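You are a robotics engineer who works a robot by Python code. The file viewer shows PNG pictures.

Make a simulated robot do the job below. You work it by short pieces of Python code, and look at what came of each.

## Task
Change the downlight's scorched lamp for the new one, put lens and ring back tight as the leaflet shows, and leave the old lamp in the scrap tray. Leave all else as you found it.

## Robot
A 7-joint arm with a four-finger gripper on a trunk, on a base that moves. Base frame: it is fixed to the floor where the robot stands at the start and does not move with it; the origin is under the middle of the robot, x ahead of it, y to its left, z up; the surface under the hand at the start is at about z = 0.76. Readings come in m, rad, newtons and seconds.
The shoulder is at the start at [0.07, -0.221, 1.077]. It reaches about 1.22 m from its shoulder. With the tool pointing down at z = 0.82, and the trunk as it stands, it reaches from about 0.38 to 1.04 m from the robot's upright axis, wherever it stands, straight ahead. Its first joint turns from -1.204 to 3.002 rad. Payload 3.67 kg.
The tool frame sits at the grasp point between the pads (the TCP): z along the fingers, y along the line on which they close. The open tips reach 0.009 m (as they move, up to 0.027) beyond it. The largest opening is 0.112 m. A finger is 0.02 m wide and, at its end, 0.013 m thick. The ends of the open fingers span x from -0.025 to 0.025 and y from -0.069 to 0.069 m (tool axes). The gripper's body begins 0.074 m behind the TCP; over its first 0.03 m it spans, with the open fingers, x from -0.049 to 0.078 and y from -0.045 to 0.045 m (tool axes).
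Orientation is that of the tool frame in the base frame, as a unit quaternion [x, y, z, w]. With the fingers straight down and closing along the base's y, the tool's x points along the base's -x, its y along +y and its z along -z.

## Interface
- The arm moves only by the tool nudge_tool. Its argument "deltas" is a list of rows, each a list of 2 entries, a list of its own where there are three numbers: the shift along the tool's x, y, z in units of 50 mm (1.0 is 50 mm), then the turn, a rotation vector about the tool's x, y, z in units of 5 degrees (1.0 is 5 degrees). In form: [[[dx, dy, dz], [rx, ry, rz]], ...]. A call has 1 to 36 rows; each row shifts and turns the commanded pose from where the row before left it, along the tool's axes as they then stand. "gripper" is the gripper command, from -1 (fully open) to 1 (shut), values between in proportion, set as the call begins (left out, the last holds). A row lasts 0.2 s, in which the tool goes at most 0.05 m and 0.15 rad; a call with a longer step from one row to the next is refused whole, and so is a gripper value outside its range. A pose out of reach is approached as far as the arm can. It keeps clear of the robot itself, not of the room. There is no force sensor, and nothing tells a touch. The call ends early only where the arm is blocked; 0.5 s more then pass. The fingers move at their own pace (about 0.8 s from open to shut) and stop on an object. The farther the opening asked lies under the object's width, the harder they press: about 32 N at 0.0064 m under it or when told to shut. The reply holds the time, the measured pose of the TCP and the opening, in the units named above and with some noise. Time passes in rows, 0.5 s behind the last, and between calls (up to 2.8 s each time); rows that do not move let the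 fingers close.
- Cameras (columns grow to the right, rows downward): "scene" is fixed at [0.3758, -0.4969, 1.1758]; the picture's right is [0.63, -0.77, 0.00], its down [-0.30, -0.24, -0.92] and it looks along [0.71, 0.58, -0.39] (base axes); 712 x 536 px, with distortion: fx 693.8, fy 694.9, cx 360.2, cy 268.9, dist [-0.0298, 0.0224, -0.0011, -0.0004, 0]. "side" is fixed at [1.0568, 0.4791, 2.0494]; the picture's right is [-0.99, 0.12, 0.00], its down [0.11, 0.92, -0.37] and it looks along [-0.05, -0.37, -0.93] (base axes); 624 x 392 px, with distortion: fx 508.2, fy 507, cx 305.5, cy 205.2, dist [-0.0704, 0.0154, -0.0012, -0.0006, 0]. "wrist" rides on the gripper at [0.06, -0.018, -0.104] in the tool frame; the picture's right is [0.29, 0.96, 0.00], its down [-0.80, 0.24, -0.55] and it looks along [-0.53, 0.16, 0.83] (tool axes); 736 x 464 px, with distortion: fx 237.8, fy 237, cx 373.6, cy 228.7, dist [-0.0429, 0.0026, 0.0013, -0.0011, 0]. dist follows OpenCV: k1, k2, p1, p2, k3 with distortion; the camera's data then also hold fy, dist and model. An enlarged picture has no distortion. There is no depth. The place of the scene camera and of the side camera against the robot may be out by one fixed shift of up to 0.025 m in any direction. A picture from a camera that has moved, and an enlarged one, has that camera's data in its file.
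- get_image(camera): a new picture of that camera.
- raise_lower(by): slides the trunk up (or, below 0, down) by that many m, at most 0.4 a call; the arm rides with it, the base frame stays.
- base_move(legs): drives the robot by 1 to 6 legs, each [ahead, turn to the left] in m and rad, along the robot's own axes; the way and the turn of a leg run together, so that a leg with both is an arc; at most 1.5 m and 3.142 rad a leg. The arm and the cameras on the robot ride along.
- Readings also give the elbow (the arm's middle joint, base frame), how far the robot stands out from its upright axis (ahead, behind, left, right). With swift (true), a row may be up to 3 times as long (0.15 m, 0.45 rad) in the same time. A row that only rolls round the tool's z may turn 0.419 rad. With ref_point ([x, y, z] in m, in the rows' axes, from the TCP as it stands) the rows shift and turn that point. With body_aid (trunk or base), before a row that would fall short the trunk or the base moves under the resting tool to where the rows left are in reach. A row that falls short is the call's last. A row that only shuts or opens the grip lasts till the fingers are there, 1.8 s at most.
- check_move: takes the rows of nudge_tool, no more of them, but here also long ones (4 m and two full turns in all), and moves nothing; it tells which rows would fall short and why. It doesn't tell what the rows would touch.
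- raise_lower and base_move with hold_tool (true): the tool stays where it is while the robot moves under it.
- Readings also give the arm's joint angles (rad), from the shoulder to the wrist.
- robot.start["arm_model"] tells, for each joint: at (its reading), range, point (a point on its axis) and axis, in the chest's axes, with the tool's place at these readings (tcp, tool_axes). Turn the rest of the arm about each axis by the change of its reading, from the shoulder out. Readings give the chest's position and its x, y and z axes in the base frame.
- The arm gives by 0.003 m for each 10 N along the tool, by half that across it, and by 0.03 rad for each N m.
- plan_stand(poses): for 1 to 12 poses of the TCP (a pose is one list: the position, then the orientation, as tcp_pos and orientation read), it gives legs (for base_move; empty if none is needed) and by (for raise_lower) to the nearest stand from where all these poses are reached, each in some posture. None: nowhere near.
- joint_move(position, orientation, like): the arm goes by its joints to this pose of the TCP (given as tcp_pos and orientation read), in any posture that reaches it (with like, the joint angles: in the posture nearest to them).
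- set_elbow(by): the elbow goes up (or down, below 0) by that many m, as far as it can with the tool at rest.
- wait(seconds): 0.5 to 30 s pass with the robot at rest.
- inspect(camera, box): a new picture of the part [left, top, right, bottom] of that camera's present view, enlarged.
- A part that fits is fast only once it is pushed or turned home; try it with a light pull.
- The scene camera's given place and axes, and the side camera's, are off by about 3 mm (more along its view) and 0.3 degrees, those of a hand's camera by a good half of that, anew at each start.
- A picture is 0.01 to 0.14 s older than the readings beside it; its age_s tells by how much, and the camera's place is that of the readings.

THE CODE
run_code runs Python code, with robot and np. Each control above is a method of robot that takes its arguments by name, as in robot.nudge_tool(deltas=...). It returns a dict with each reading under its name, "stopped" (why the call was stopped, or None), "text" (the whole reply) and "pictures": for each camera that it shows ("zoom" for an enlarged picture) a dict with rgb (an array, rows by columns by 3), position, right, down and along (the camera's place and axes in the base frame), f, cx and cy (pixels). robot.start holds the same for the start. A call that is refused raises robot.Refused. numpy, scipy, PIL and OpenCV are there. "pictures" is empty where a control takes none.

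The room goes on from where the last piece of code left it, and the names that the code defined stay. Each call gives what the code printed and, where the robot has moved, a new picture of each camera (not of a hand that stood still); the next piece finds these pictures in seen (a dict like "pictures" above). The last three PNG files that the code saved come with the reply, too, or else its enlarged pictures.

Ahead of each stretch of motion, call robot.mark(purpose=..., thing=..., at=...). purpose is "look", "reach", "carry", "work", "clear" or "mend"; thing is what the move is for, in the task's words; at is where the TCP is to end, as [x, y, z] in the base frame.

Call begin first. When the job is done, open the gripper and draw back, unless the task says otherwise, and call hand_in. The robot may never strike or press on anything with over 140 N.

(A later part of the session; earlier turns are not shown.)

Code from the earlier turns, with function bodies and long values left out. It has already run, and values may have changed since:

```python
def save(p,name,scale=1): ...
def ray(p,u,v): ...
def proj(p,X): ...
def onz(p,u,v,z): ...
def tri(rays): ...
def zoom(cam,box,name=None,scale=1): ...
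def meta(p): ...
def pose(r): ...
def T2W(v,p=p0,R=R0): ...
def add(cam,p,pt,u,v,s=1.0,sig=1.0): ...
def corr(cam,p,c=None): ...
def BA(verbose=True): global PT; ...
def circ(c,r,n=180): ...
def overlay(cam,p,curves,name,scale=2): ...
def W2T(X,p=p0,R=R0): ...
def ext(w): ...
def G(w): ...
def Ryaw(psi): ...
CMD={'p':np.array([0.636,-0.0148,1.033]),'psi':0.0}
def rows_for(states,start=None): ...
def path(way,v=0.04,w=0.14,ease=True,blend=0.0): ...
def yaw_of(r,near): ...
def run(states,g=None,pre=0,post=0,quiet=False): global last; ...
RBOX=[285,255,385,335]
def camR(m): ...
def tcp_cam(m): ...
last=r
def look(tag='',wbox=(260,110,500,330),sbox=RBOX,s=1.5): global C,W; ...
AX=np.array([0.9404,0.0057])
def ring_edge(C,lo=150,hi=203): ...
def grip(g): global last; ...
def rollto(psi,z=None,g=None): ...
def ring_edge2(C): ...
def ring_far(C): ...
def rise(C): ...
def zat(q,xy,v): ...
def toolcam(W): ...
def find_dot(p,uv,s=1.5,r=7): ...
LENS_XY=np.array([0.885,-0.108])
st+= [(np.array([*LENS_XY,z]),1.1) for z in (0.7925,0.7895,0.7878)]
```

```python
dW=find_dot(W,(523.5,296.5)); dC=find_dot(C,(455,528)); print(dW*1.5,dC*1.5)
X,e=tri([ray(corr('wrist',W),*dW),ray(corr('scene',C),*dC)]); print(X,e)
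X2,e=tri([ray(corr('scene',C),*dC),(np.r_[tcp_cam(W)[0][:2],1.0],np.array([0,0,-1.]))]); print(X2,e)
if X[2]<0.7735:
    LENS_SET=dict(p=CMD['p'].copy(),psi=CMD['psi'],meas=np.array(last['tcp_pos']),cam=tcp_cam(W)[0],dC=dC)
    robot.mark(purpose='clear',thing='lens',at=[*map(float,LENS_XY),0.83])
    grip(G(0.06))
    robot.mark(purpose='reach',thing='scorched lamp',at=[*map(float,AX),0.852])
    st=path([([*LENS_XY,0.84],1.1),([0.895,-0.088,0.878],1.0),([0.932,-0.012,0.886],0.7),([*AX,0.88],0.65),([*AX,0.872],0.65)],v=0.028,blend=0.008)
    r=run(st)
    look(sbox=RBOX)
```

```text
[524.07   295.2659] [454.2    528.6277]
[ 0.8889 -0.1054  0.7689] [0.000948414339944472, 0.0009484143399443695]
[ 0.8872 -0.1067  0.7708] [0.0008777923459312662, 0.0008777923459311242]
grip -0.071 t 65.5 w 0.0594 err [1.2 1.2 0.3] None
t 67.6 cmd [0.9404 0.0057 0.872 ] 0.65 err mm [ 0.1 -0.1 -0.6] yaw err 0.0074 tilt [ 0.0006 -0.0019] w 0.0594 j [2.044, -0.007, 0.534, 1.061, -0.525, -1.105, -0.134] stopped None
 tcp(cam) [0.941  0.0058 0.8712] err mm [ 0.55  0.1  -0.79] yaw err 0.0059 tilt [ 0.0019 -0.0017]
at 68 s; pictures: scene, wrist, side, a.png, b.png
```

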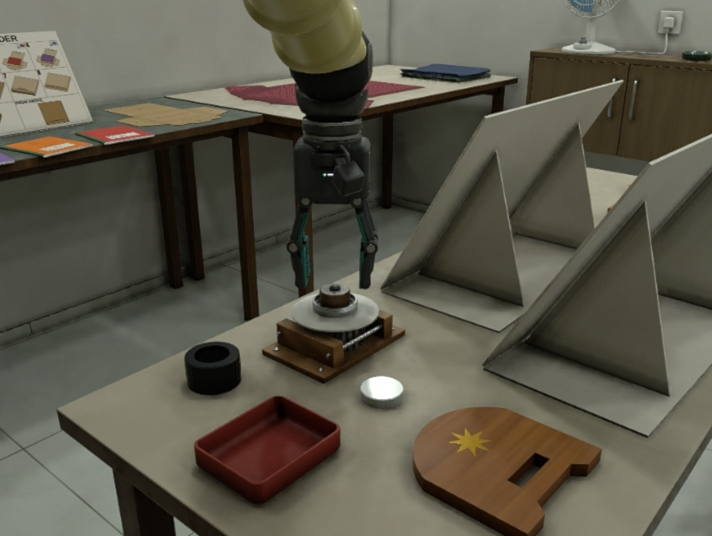

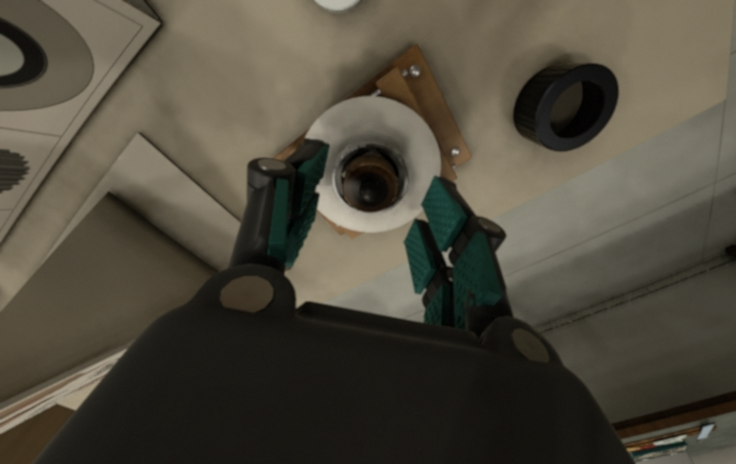

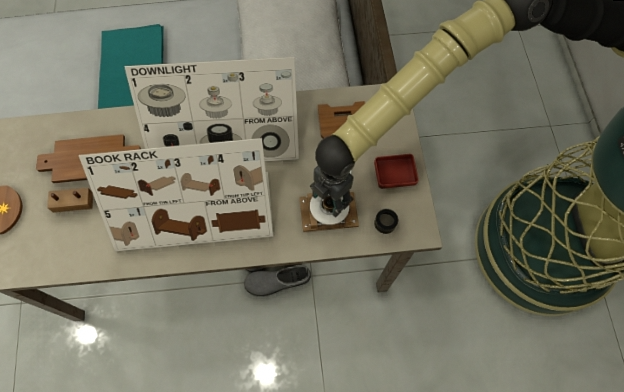

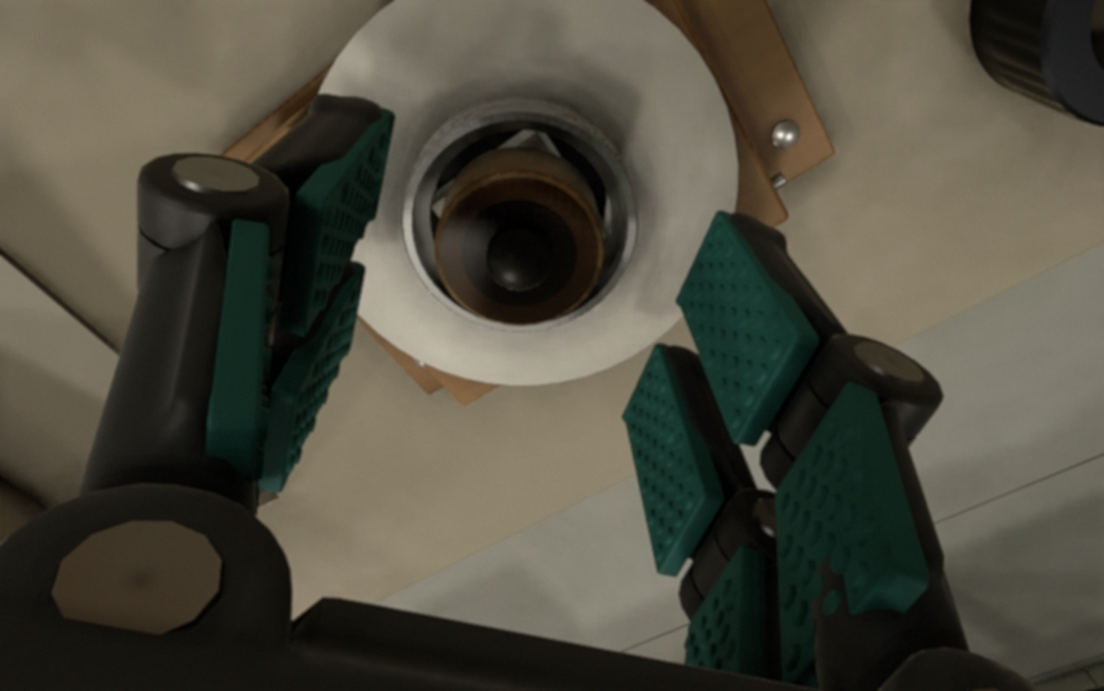

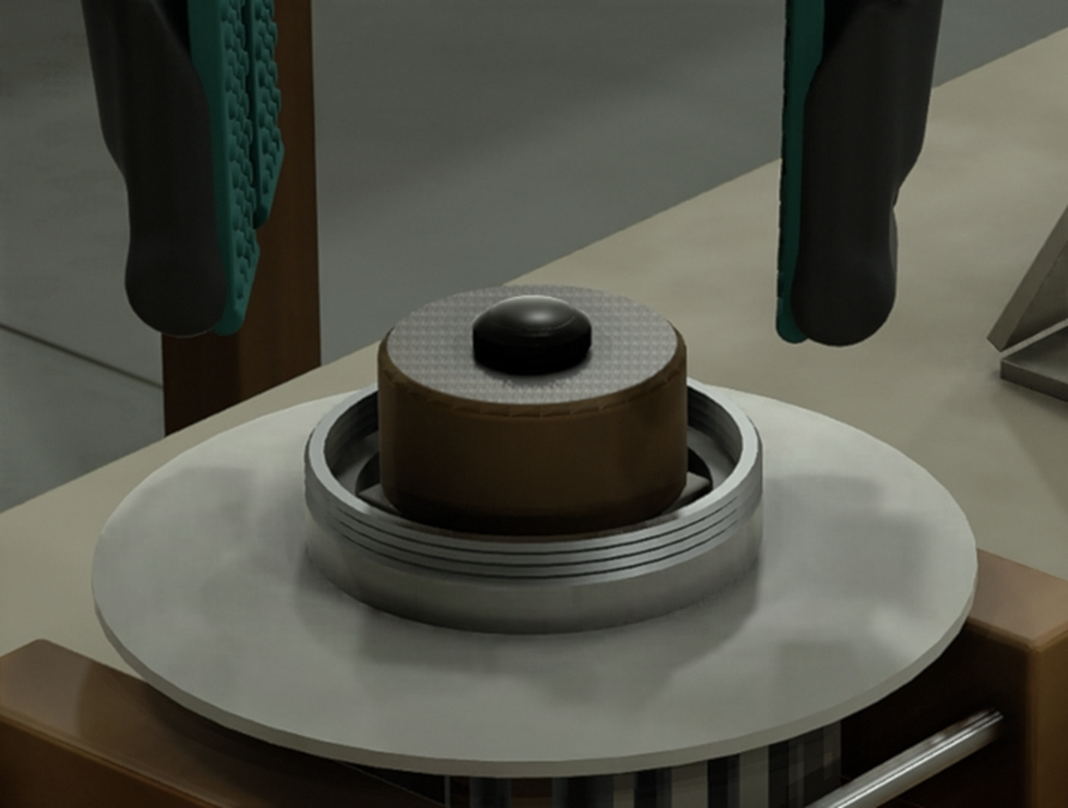

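```python
C_oldlamp=C; W_oldlamp=W
AX2=AX+[0.0006,-0.0008]
r=run(path([([*AX2,0.8528],0.65)],v=0.008),g=G(0.05))
grip(1)
look(sbox=RBOX); W_old0,C_old0=W,C; OLD_GRIP=CMD['p'].copy()
```

```text
t 68.9 cmd [0.941  0.0049 0.8528] 0.65 err mm [ 0.5  1.3 -0.4] yaw err 0.0074 tilt [ 0.0006 -0.0019] w 0.0494 j [2.018, -0.003, 0.538, 1.058, -0.543, -1.089, -0.127] stopped None
grip 1 t 69.7 w 0.0336 err [ 0.3  1.6 -0.3] None
 tcp(cam) [0.9424 0.0064 0.8538] err mm [1.4  1.48 1.02] yaw err 0.0071 tilt [ 0.0009 -0.003 ]
at 70 s; pictures: scene, wrist, side, a.png, b.png
```

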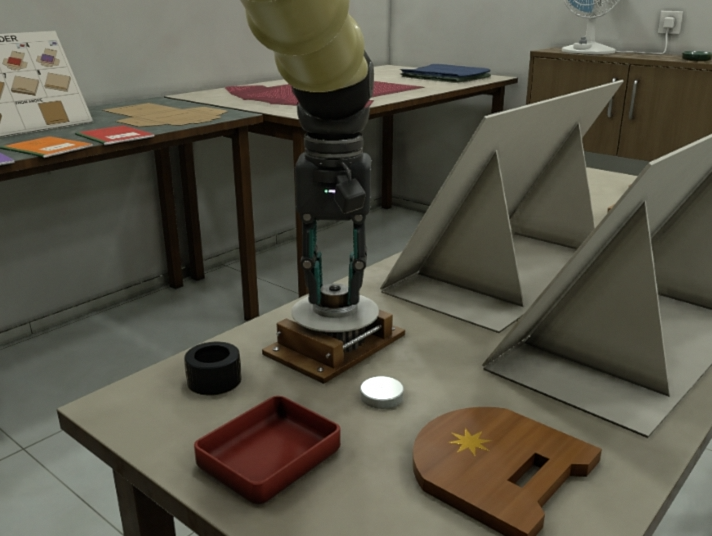

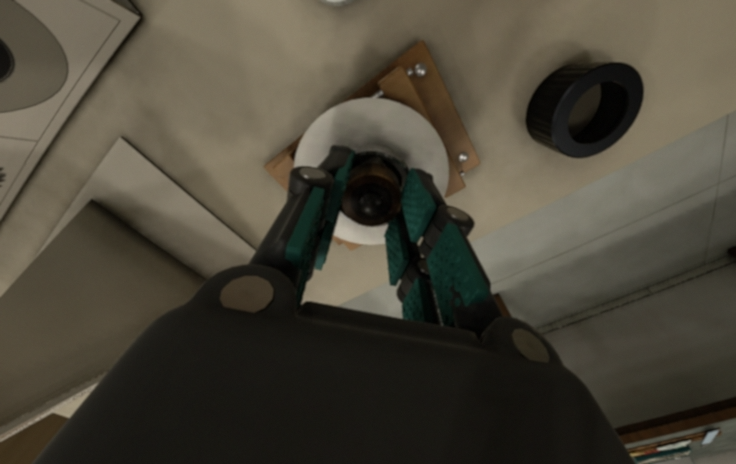

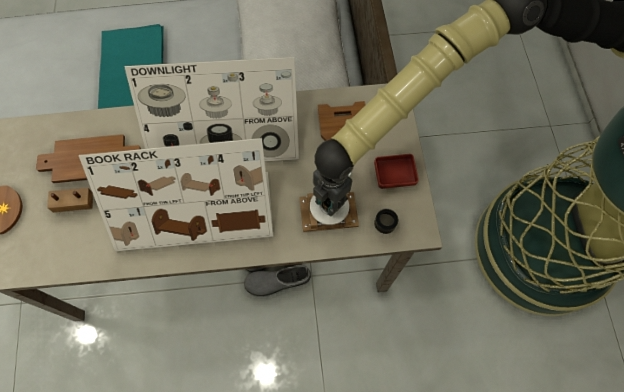

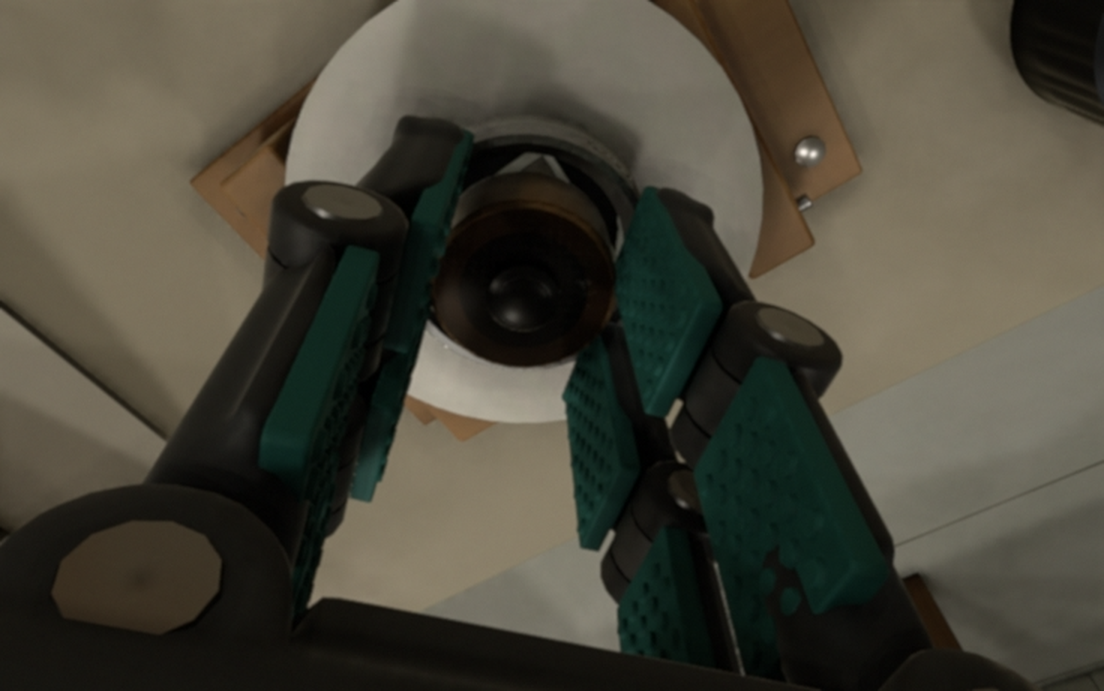

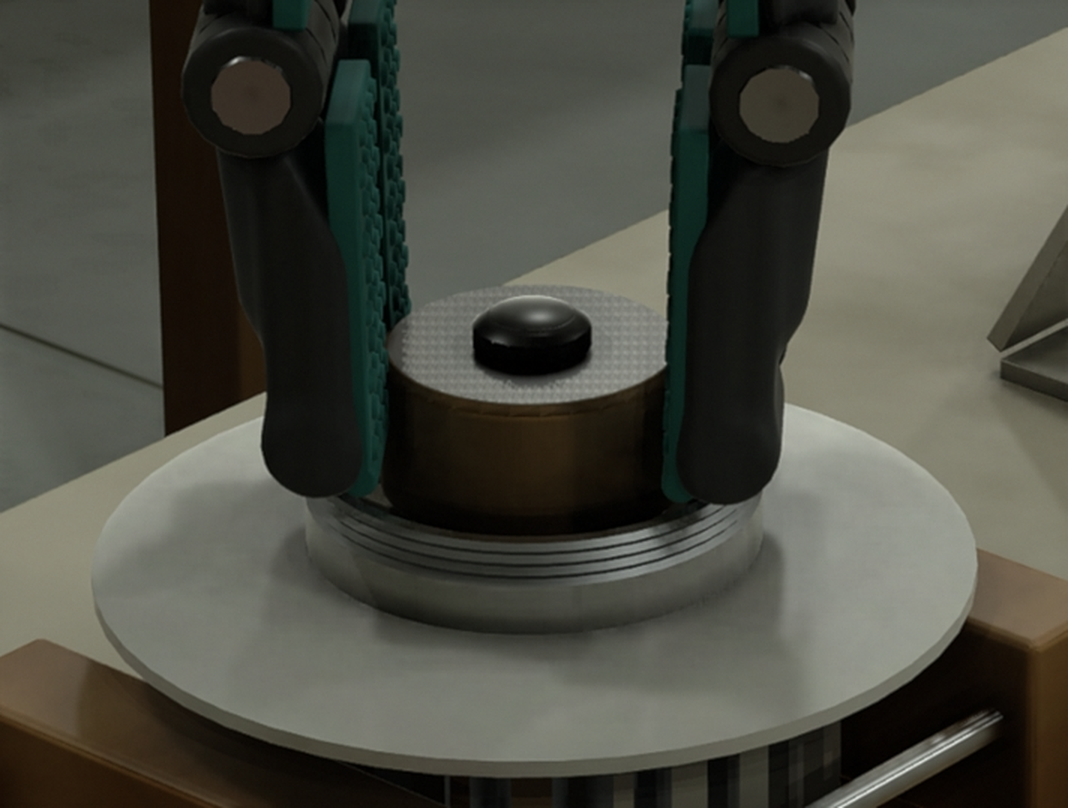

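```python
WREF_old=zoom('wrist',(280,85,480,255)); SREF_old=zoom('side',(305,185,355,228))
robot.mark(purpose='work',thing='scorched lamp (pull out of its socket)',at=[*map(float,AX2),0.866])
r=run(path([([*AX2,0.864],0.65)],v=0.002))
look(sbox=RBOX)
```

```text
t 71.5 cmd [0.941  0.0049 0.864 ] 0.65 err mm [ 0.1  0.  -0.6] yaw err 0.0055 tilt [ 0.0013 -0.0038] w 0.0336 j [2.03, -0.003, 0.541, 1.056, -0.538, -1.101, -0.131] stopped None
 tcp(cam) [0.9437 0.0053 0.8641] err mm [2.71 0.36 0.07] yaw err 0.0059 tilt [ 0.0014 -0.0024]
at 71 s; pictures: scene, wrist, side, a.png, b.png
```

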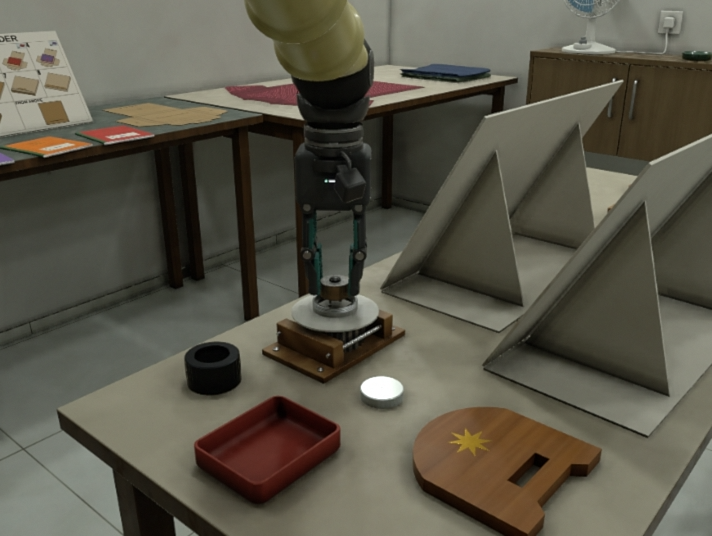

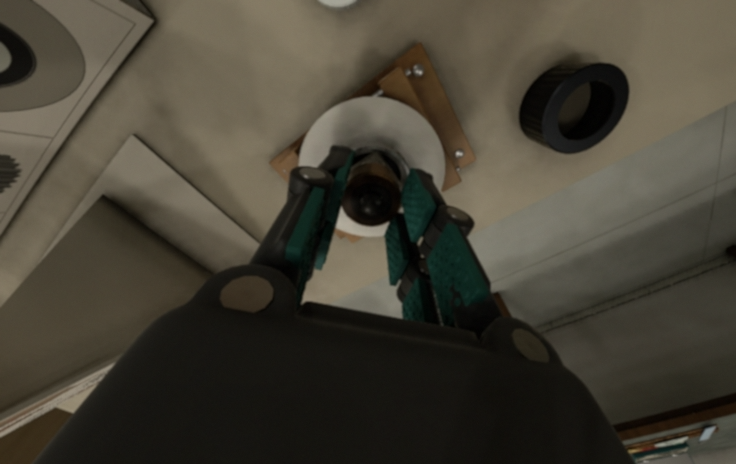

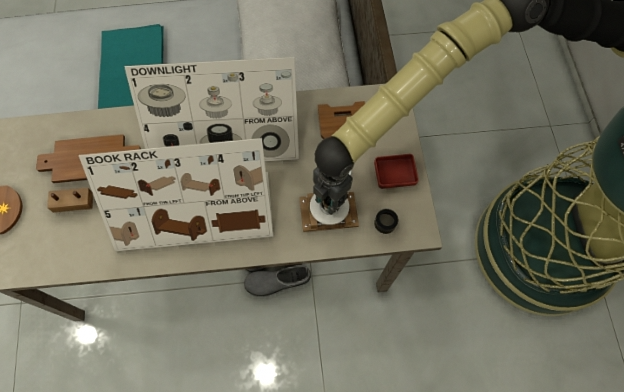

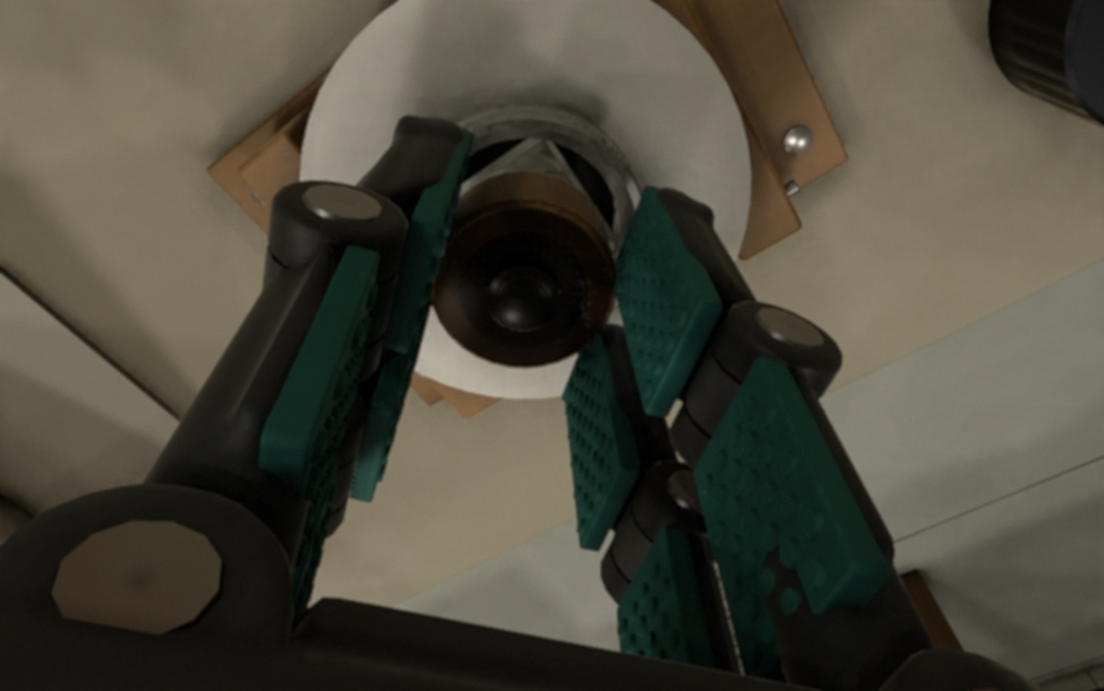

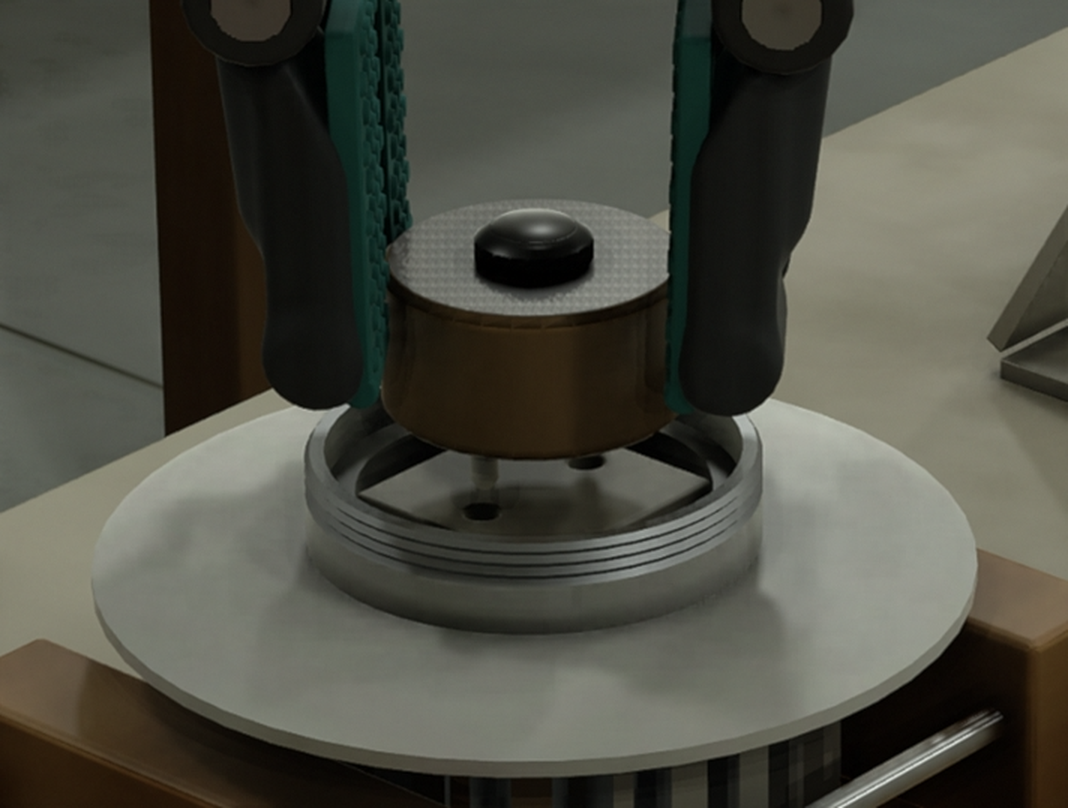

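```python
PBOX=[310,270,360,320]
C_old1,W_old1=C,W; OLD_OUT=CMD['p'].copy()
P_old=zoom('scene',PBOX); 
def gam(p,name,s=1.5,g=0.6):
    a=(np.asarray(p['rgb'],float)/255)**g*255; save({'rgb':a},name,s)
gam(P_old,'a.png',2); print(meta(P_old))
WREF_old1=zoom('wrist',(280,85,480,255))
```

```text
{'position': array([ 0.3758, -0.4969,  1.1758]), 'right': array([ 0.633 , -0.7741,  0.    ]), 'down': array([-0.2993, -0.2448, -0.9222]), 'along': array([ 0.7139,  0.5838, -0.3867]), 'f': 7480.9, 'cx': 627.6, 'cy': -11.6, 'age_s': 0.034}
at 71 s; pictures: a.png
```

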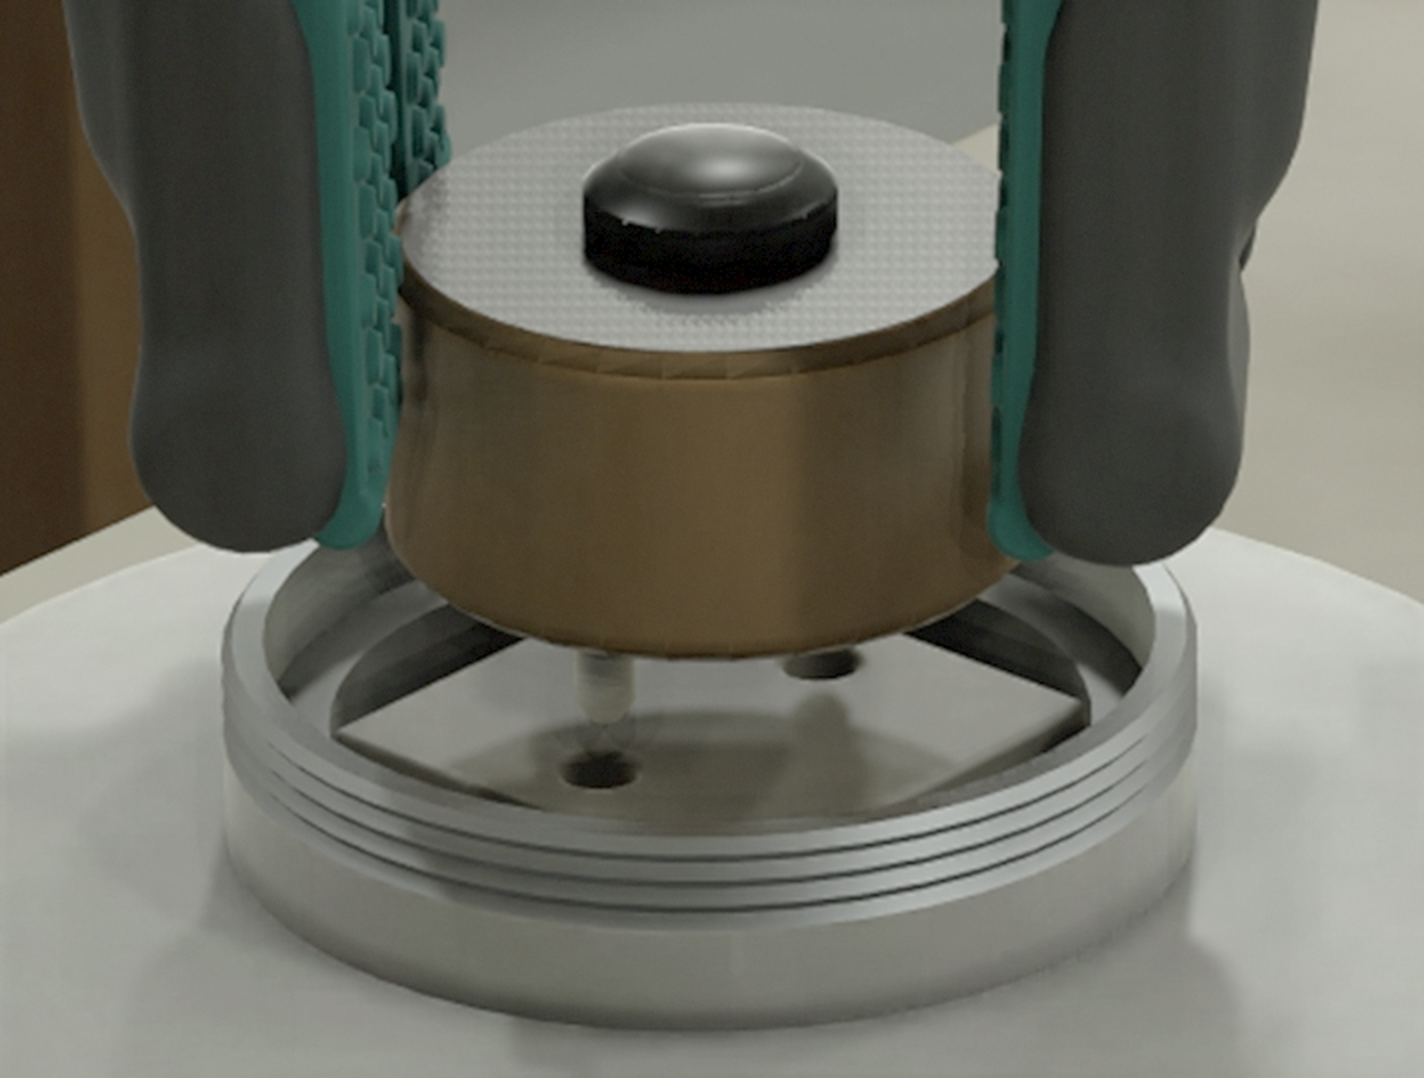

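```python
TRAY=np.array([0.739,-0.089])
robot.mark(purpose='carry',thing='scorched lamp to the scrap tray',at=[*map(float,TRAY),0.805])
st=path([([*AX2,0.885],0.65),([0.90,-0.014,0.892],0.85),([0.765,-0.078,0.865],1.45),([*TRAY,0.845],1.55),([*TRAY,0.826],1.55)],v=0.032,blend=0.012)
r=run(st)
look(sbox=(185,380,350,510),wbox=(220,60,540,330))
HS=zoom('side',(312,192,348,222)); gam(HS,'c.png',1.5); HC=zoom('scene',PBOX)
```

```text
t 73.9 cmd [ 0.739 -0.089  0.826] 1.55 err mm [ 0.6 -0.4  0.1] yaw err 0.0024 tilt [0. 0.] w 0.0336 j [2.243, 0.284, 0.553, 1.791, -0.883, -0.81, -0.682] stopped None
 tcp(cam) [ 0.7413 -0.0898  0.8247] err mm [ 2.34 -0.84 -1.28] yaw err 0.0014 tilt [ 0.0003 -0.0002]
at 74 s; pictures: scene, wrist, side, a.png, b.png, c.png
```

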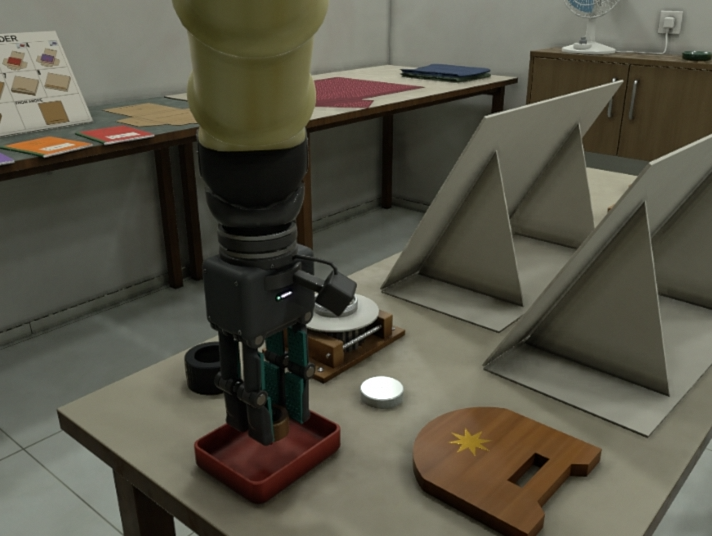

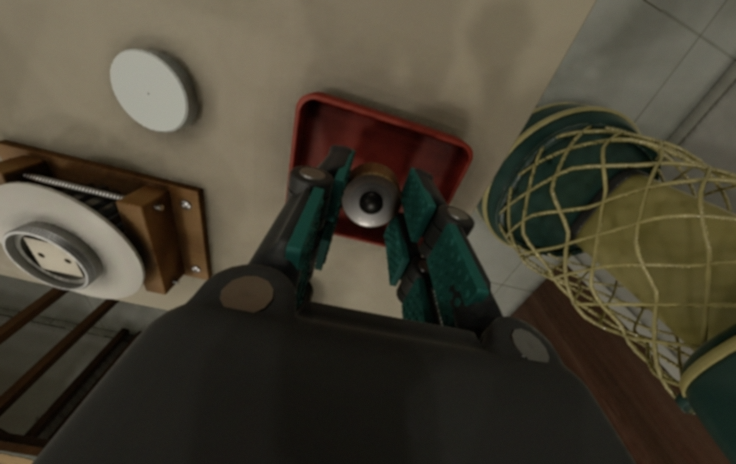

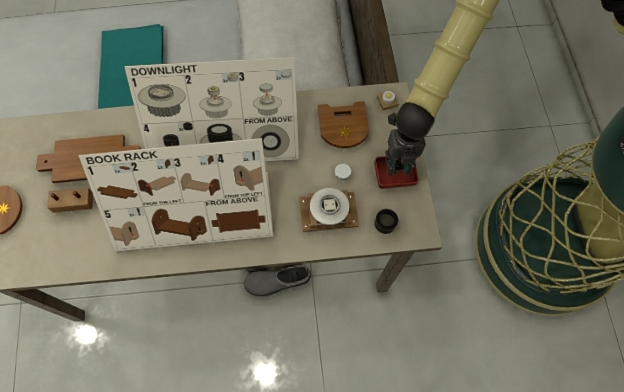

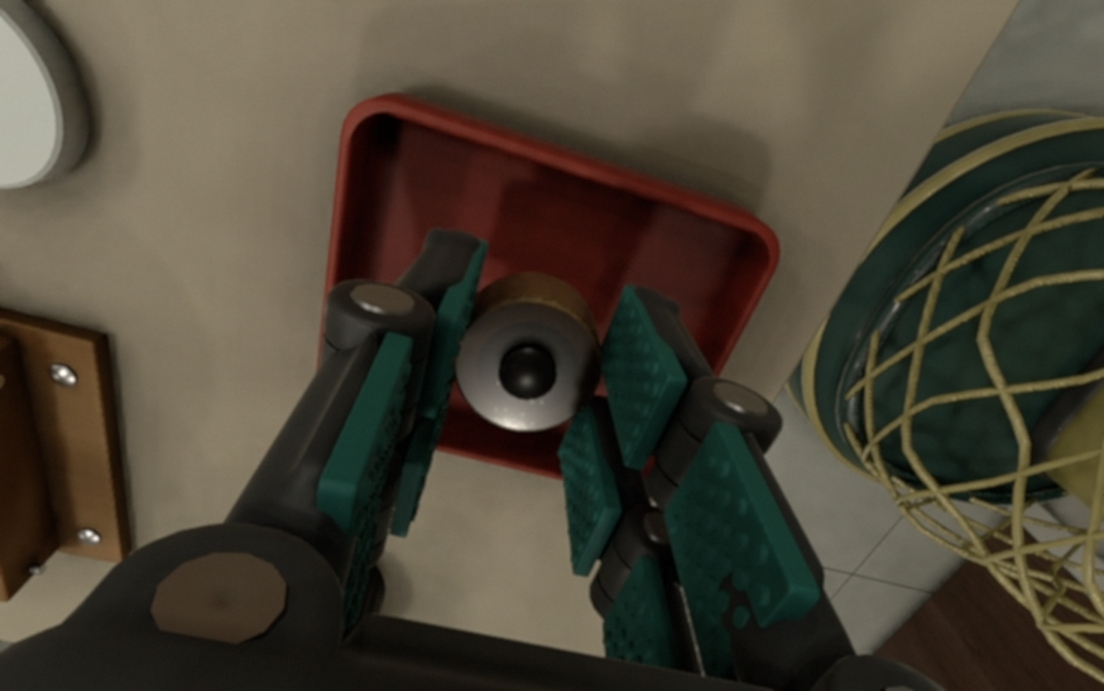

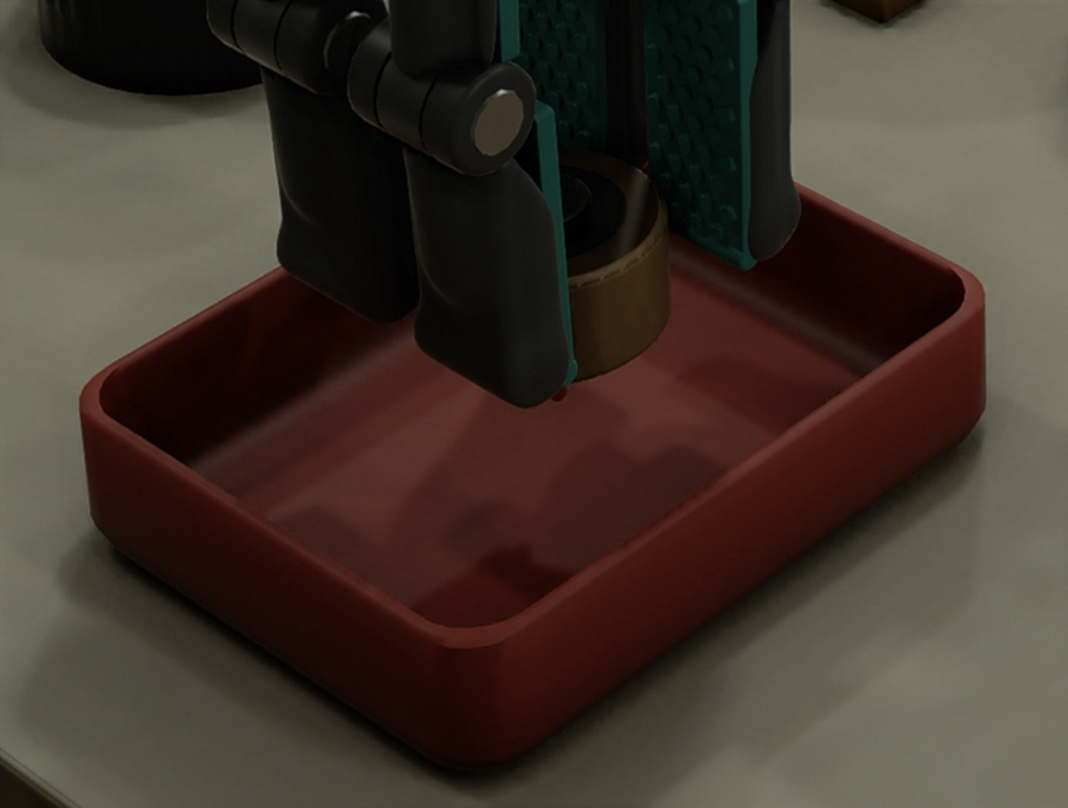

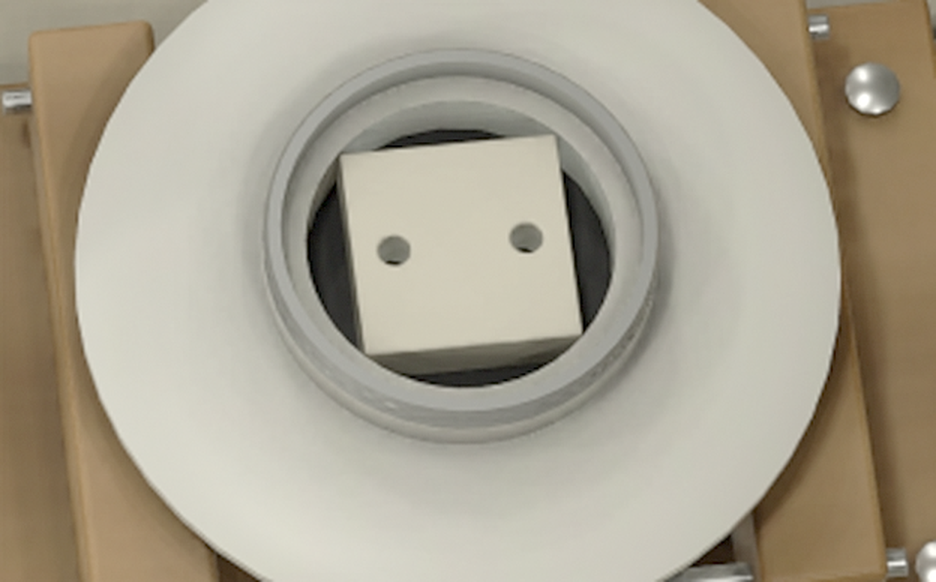

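```python
hs=corr('side',HS)
h1=onz(hs,393.5/1.5,250/1.5,0.818); h2=onz(hs,526/1.5,237.5/1.5,0.818); d=h1-h2
print(h1,h2,(h1+h2)/2,np.linalg.norm(d),np.degrees(np.arctan2(d[1],d[0])))
q=[onz(hs,u/1.5,v/1.5,0.818) for u,v in [(340,155),(555,135),(583,334),(364,354)]]
for a,b in [(0,1),(3,2),(3,0),(2,1)]:
    d=q[a]-q[b]; print(np.linalg.norm(d),np.degrees(np.arctan2(d[1],d[0])))
po=corr('scene',P_old)
print(tri([ray(hs,526/1.5,237.5/1.5),ray(po,599/2,769/2)]),tri([ray(hs,393.5/1.5,250/1.5),ray(po,821/2,662/2)]))
pc,Rc=tcp_cam(W); cs=corr('scene',C)
pin=pc[:2]-0.0095*np.array([np.cos(0.88),np.sin(0.88)])
print('pin tip',zat(cs,pin,400/1.5),pc)
tw=toolcam(W)
for uv in [(385,118),(757,240),(440,440),(560,468)]: print('rim in tool frame',onz(tw,uv[0]/1.5,uv[1]/1.5,pc[2]-0.783))
```

```text
[0.9491 0.0064 0.818 ] [0.9313 0.0068 0.818 ] [0.9402 0.0066 0.818 ] 0.017885323069915443 -1.1698383297097834
0.029133722120616455 -1.2251854171950747
0.029430249832325346 -1.3781038211354775
0.028856358107501576 88.59695140691532
0.028935505559319168 89.1843946535661
(array([0.931 , 0.006 , 0.8159]), [7.9131472451633e-05, 7.913147245183668e-05]) (array([0.9489, 0.0056, 0.8159]), [6.012459365704562e-05, 6.012459365717853e-05])
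pin tip (np.float64(0.7812), array([375.4841, 266.631 ])) [ 0.7413 -0.0898  0.8247]
rim in tool frame [ 0.0393 -0.046   0.0417]
rim in tool frame [0.0394 0.0456 0.0417]
rim in tool frame [-0.0414 -0.0169  0.0417]
rim in tool frame [-0.0409  0.0211  0.0417]
at 74 s; pictures: none, as the robot has not moved
```

```python
ALPHA_S=np.radians(-1.25)
r=run(path([([*TRAY,0.8075],1.55)],v=0.007))
robot.mark(purpose='clear',thing='scorched lamp',at=[*map(float,TRAY),0.85])
grip(G(0.058))
look(sbox=(185,380,350,510),wbox=(220,60,540,330))
```

```text
t 75.2 cmd [ 0.739  -0.089   0.8075] 1.55 err mm [0.9 0.4 0.8] yaw err 0.0024 tilt [0.     0.0028] w 0.0336 j [2.22, 0.279, 0.55, 1.789, -0.906, -0.791, -0.665] stopped None
grip -0.036 t 75.8 w 0.0581 err [0.2 0.2 0.5] None
 tcp(cam) [ 0.7399 -0.0897  0.8073] err mm [ 0.91 -0.65 -0.22] yaw err 0.0014 tilt [-0.0032  0.0028]
at 76 s; pictures: scene, wrist, side, a.png, b.png
```

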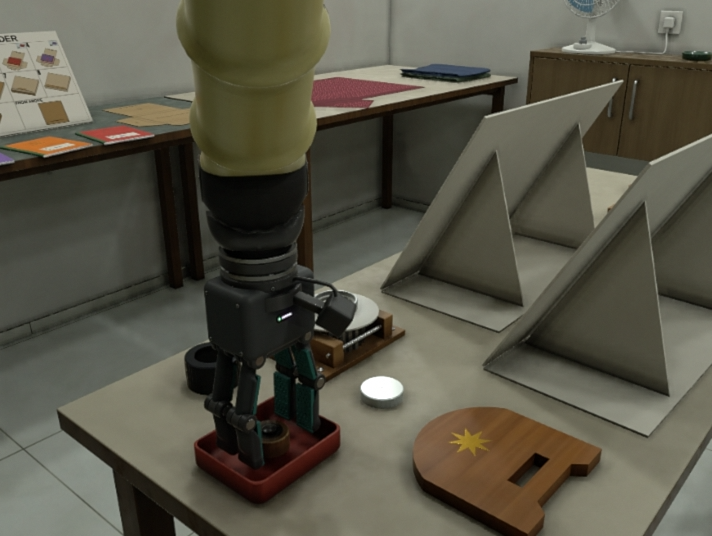

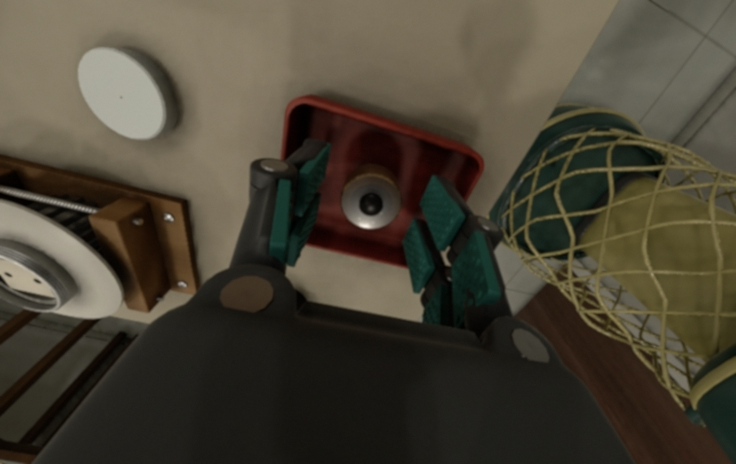

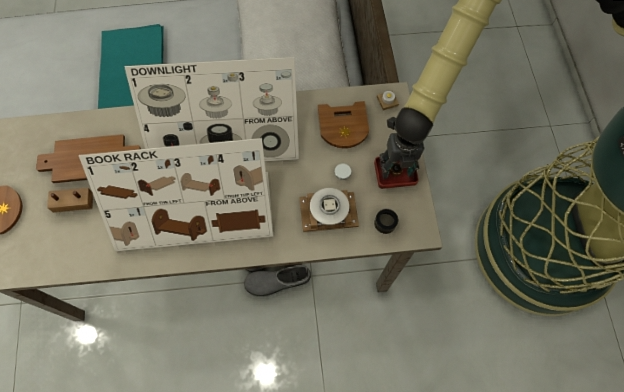

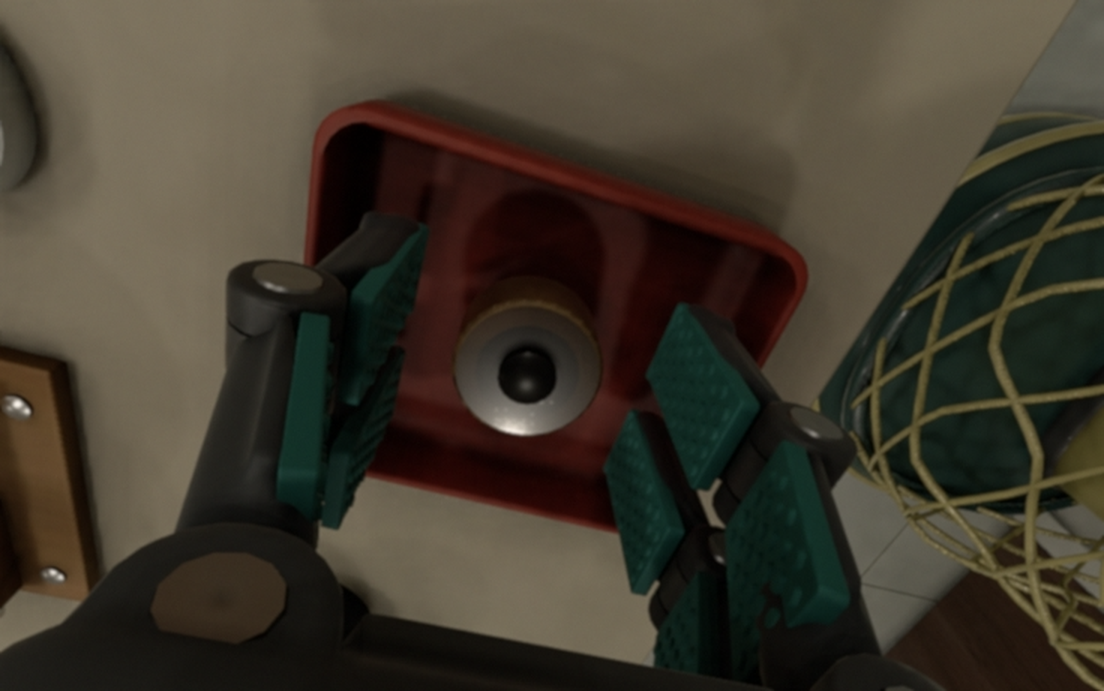

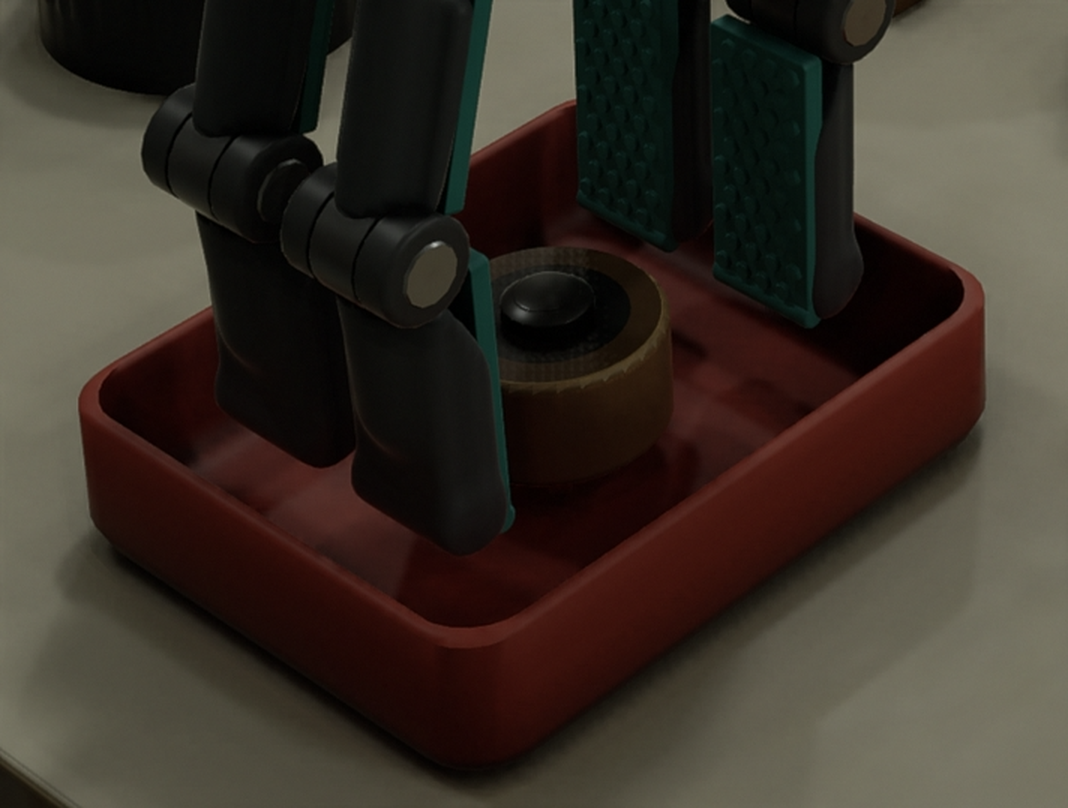

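```python
NEW=np.array([0.7168,-0.3238]); PSI_B=0.882
robot.mark(purpose='reach',thing='new lamp',at=[*map(float,NEW),0.8075])
st=path([([*TRAY,0.842],1.55),([0.735,-0.13,0.858],1.42),([0.72,-0.295,0.852],0.95),([*NEW,0.84],PSI_B),([*NEW,0.83],PSI_B)],v=0.034,blend=0.01)
print(robot.check_move(deltas=rows_for(st))['text'])
r=run(st); print(last['elbow'])
W=zoom('wrist',(280,85,480,255),'a.png',1.5); Sd=zoom('side',[358,80,418,120],'b.png',1.5)
print(tcp_cam(W)[0]-CMD['p'])
```

```text
every row is in reach
t 78.4 cmd [ 0.7168 -0.3238  0.83  ] 0.882 err mm [-1.4 -2.2  0.4] yaw err 0.0068 tilt [-0.0009 -0.0027] w 0.0581 j [2.405, 0.522, 0.237, 1.868, -0.852, -0.75, -0.372] stopped None
[0.4036, -0.4734, 1.3849]
[ 0.0003 -0.0014  0.0005]
at 78 s; pictures: scene, wrist, side, a.png, b.png
```

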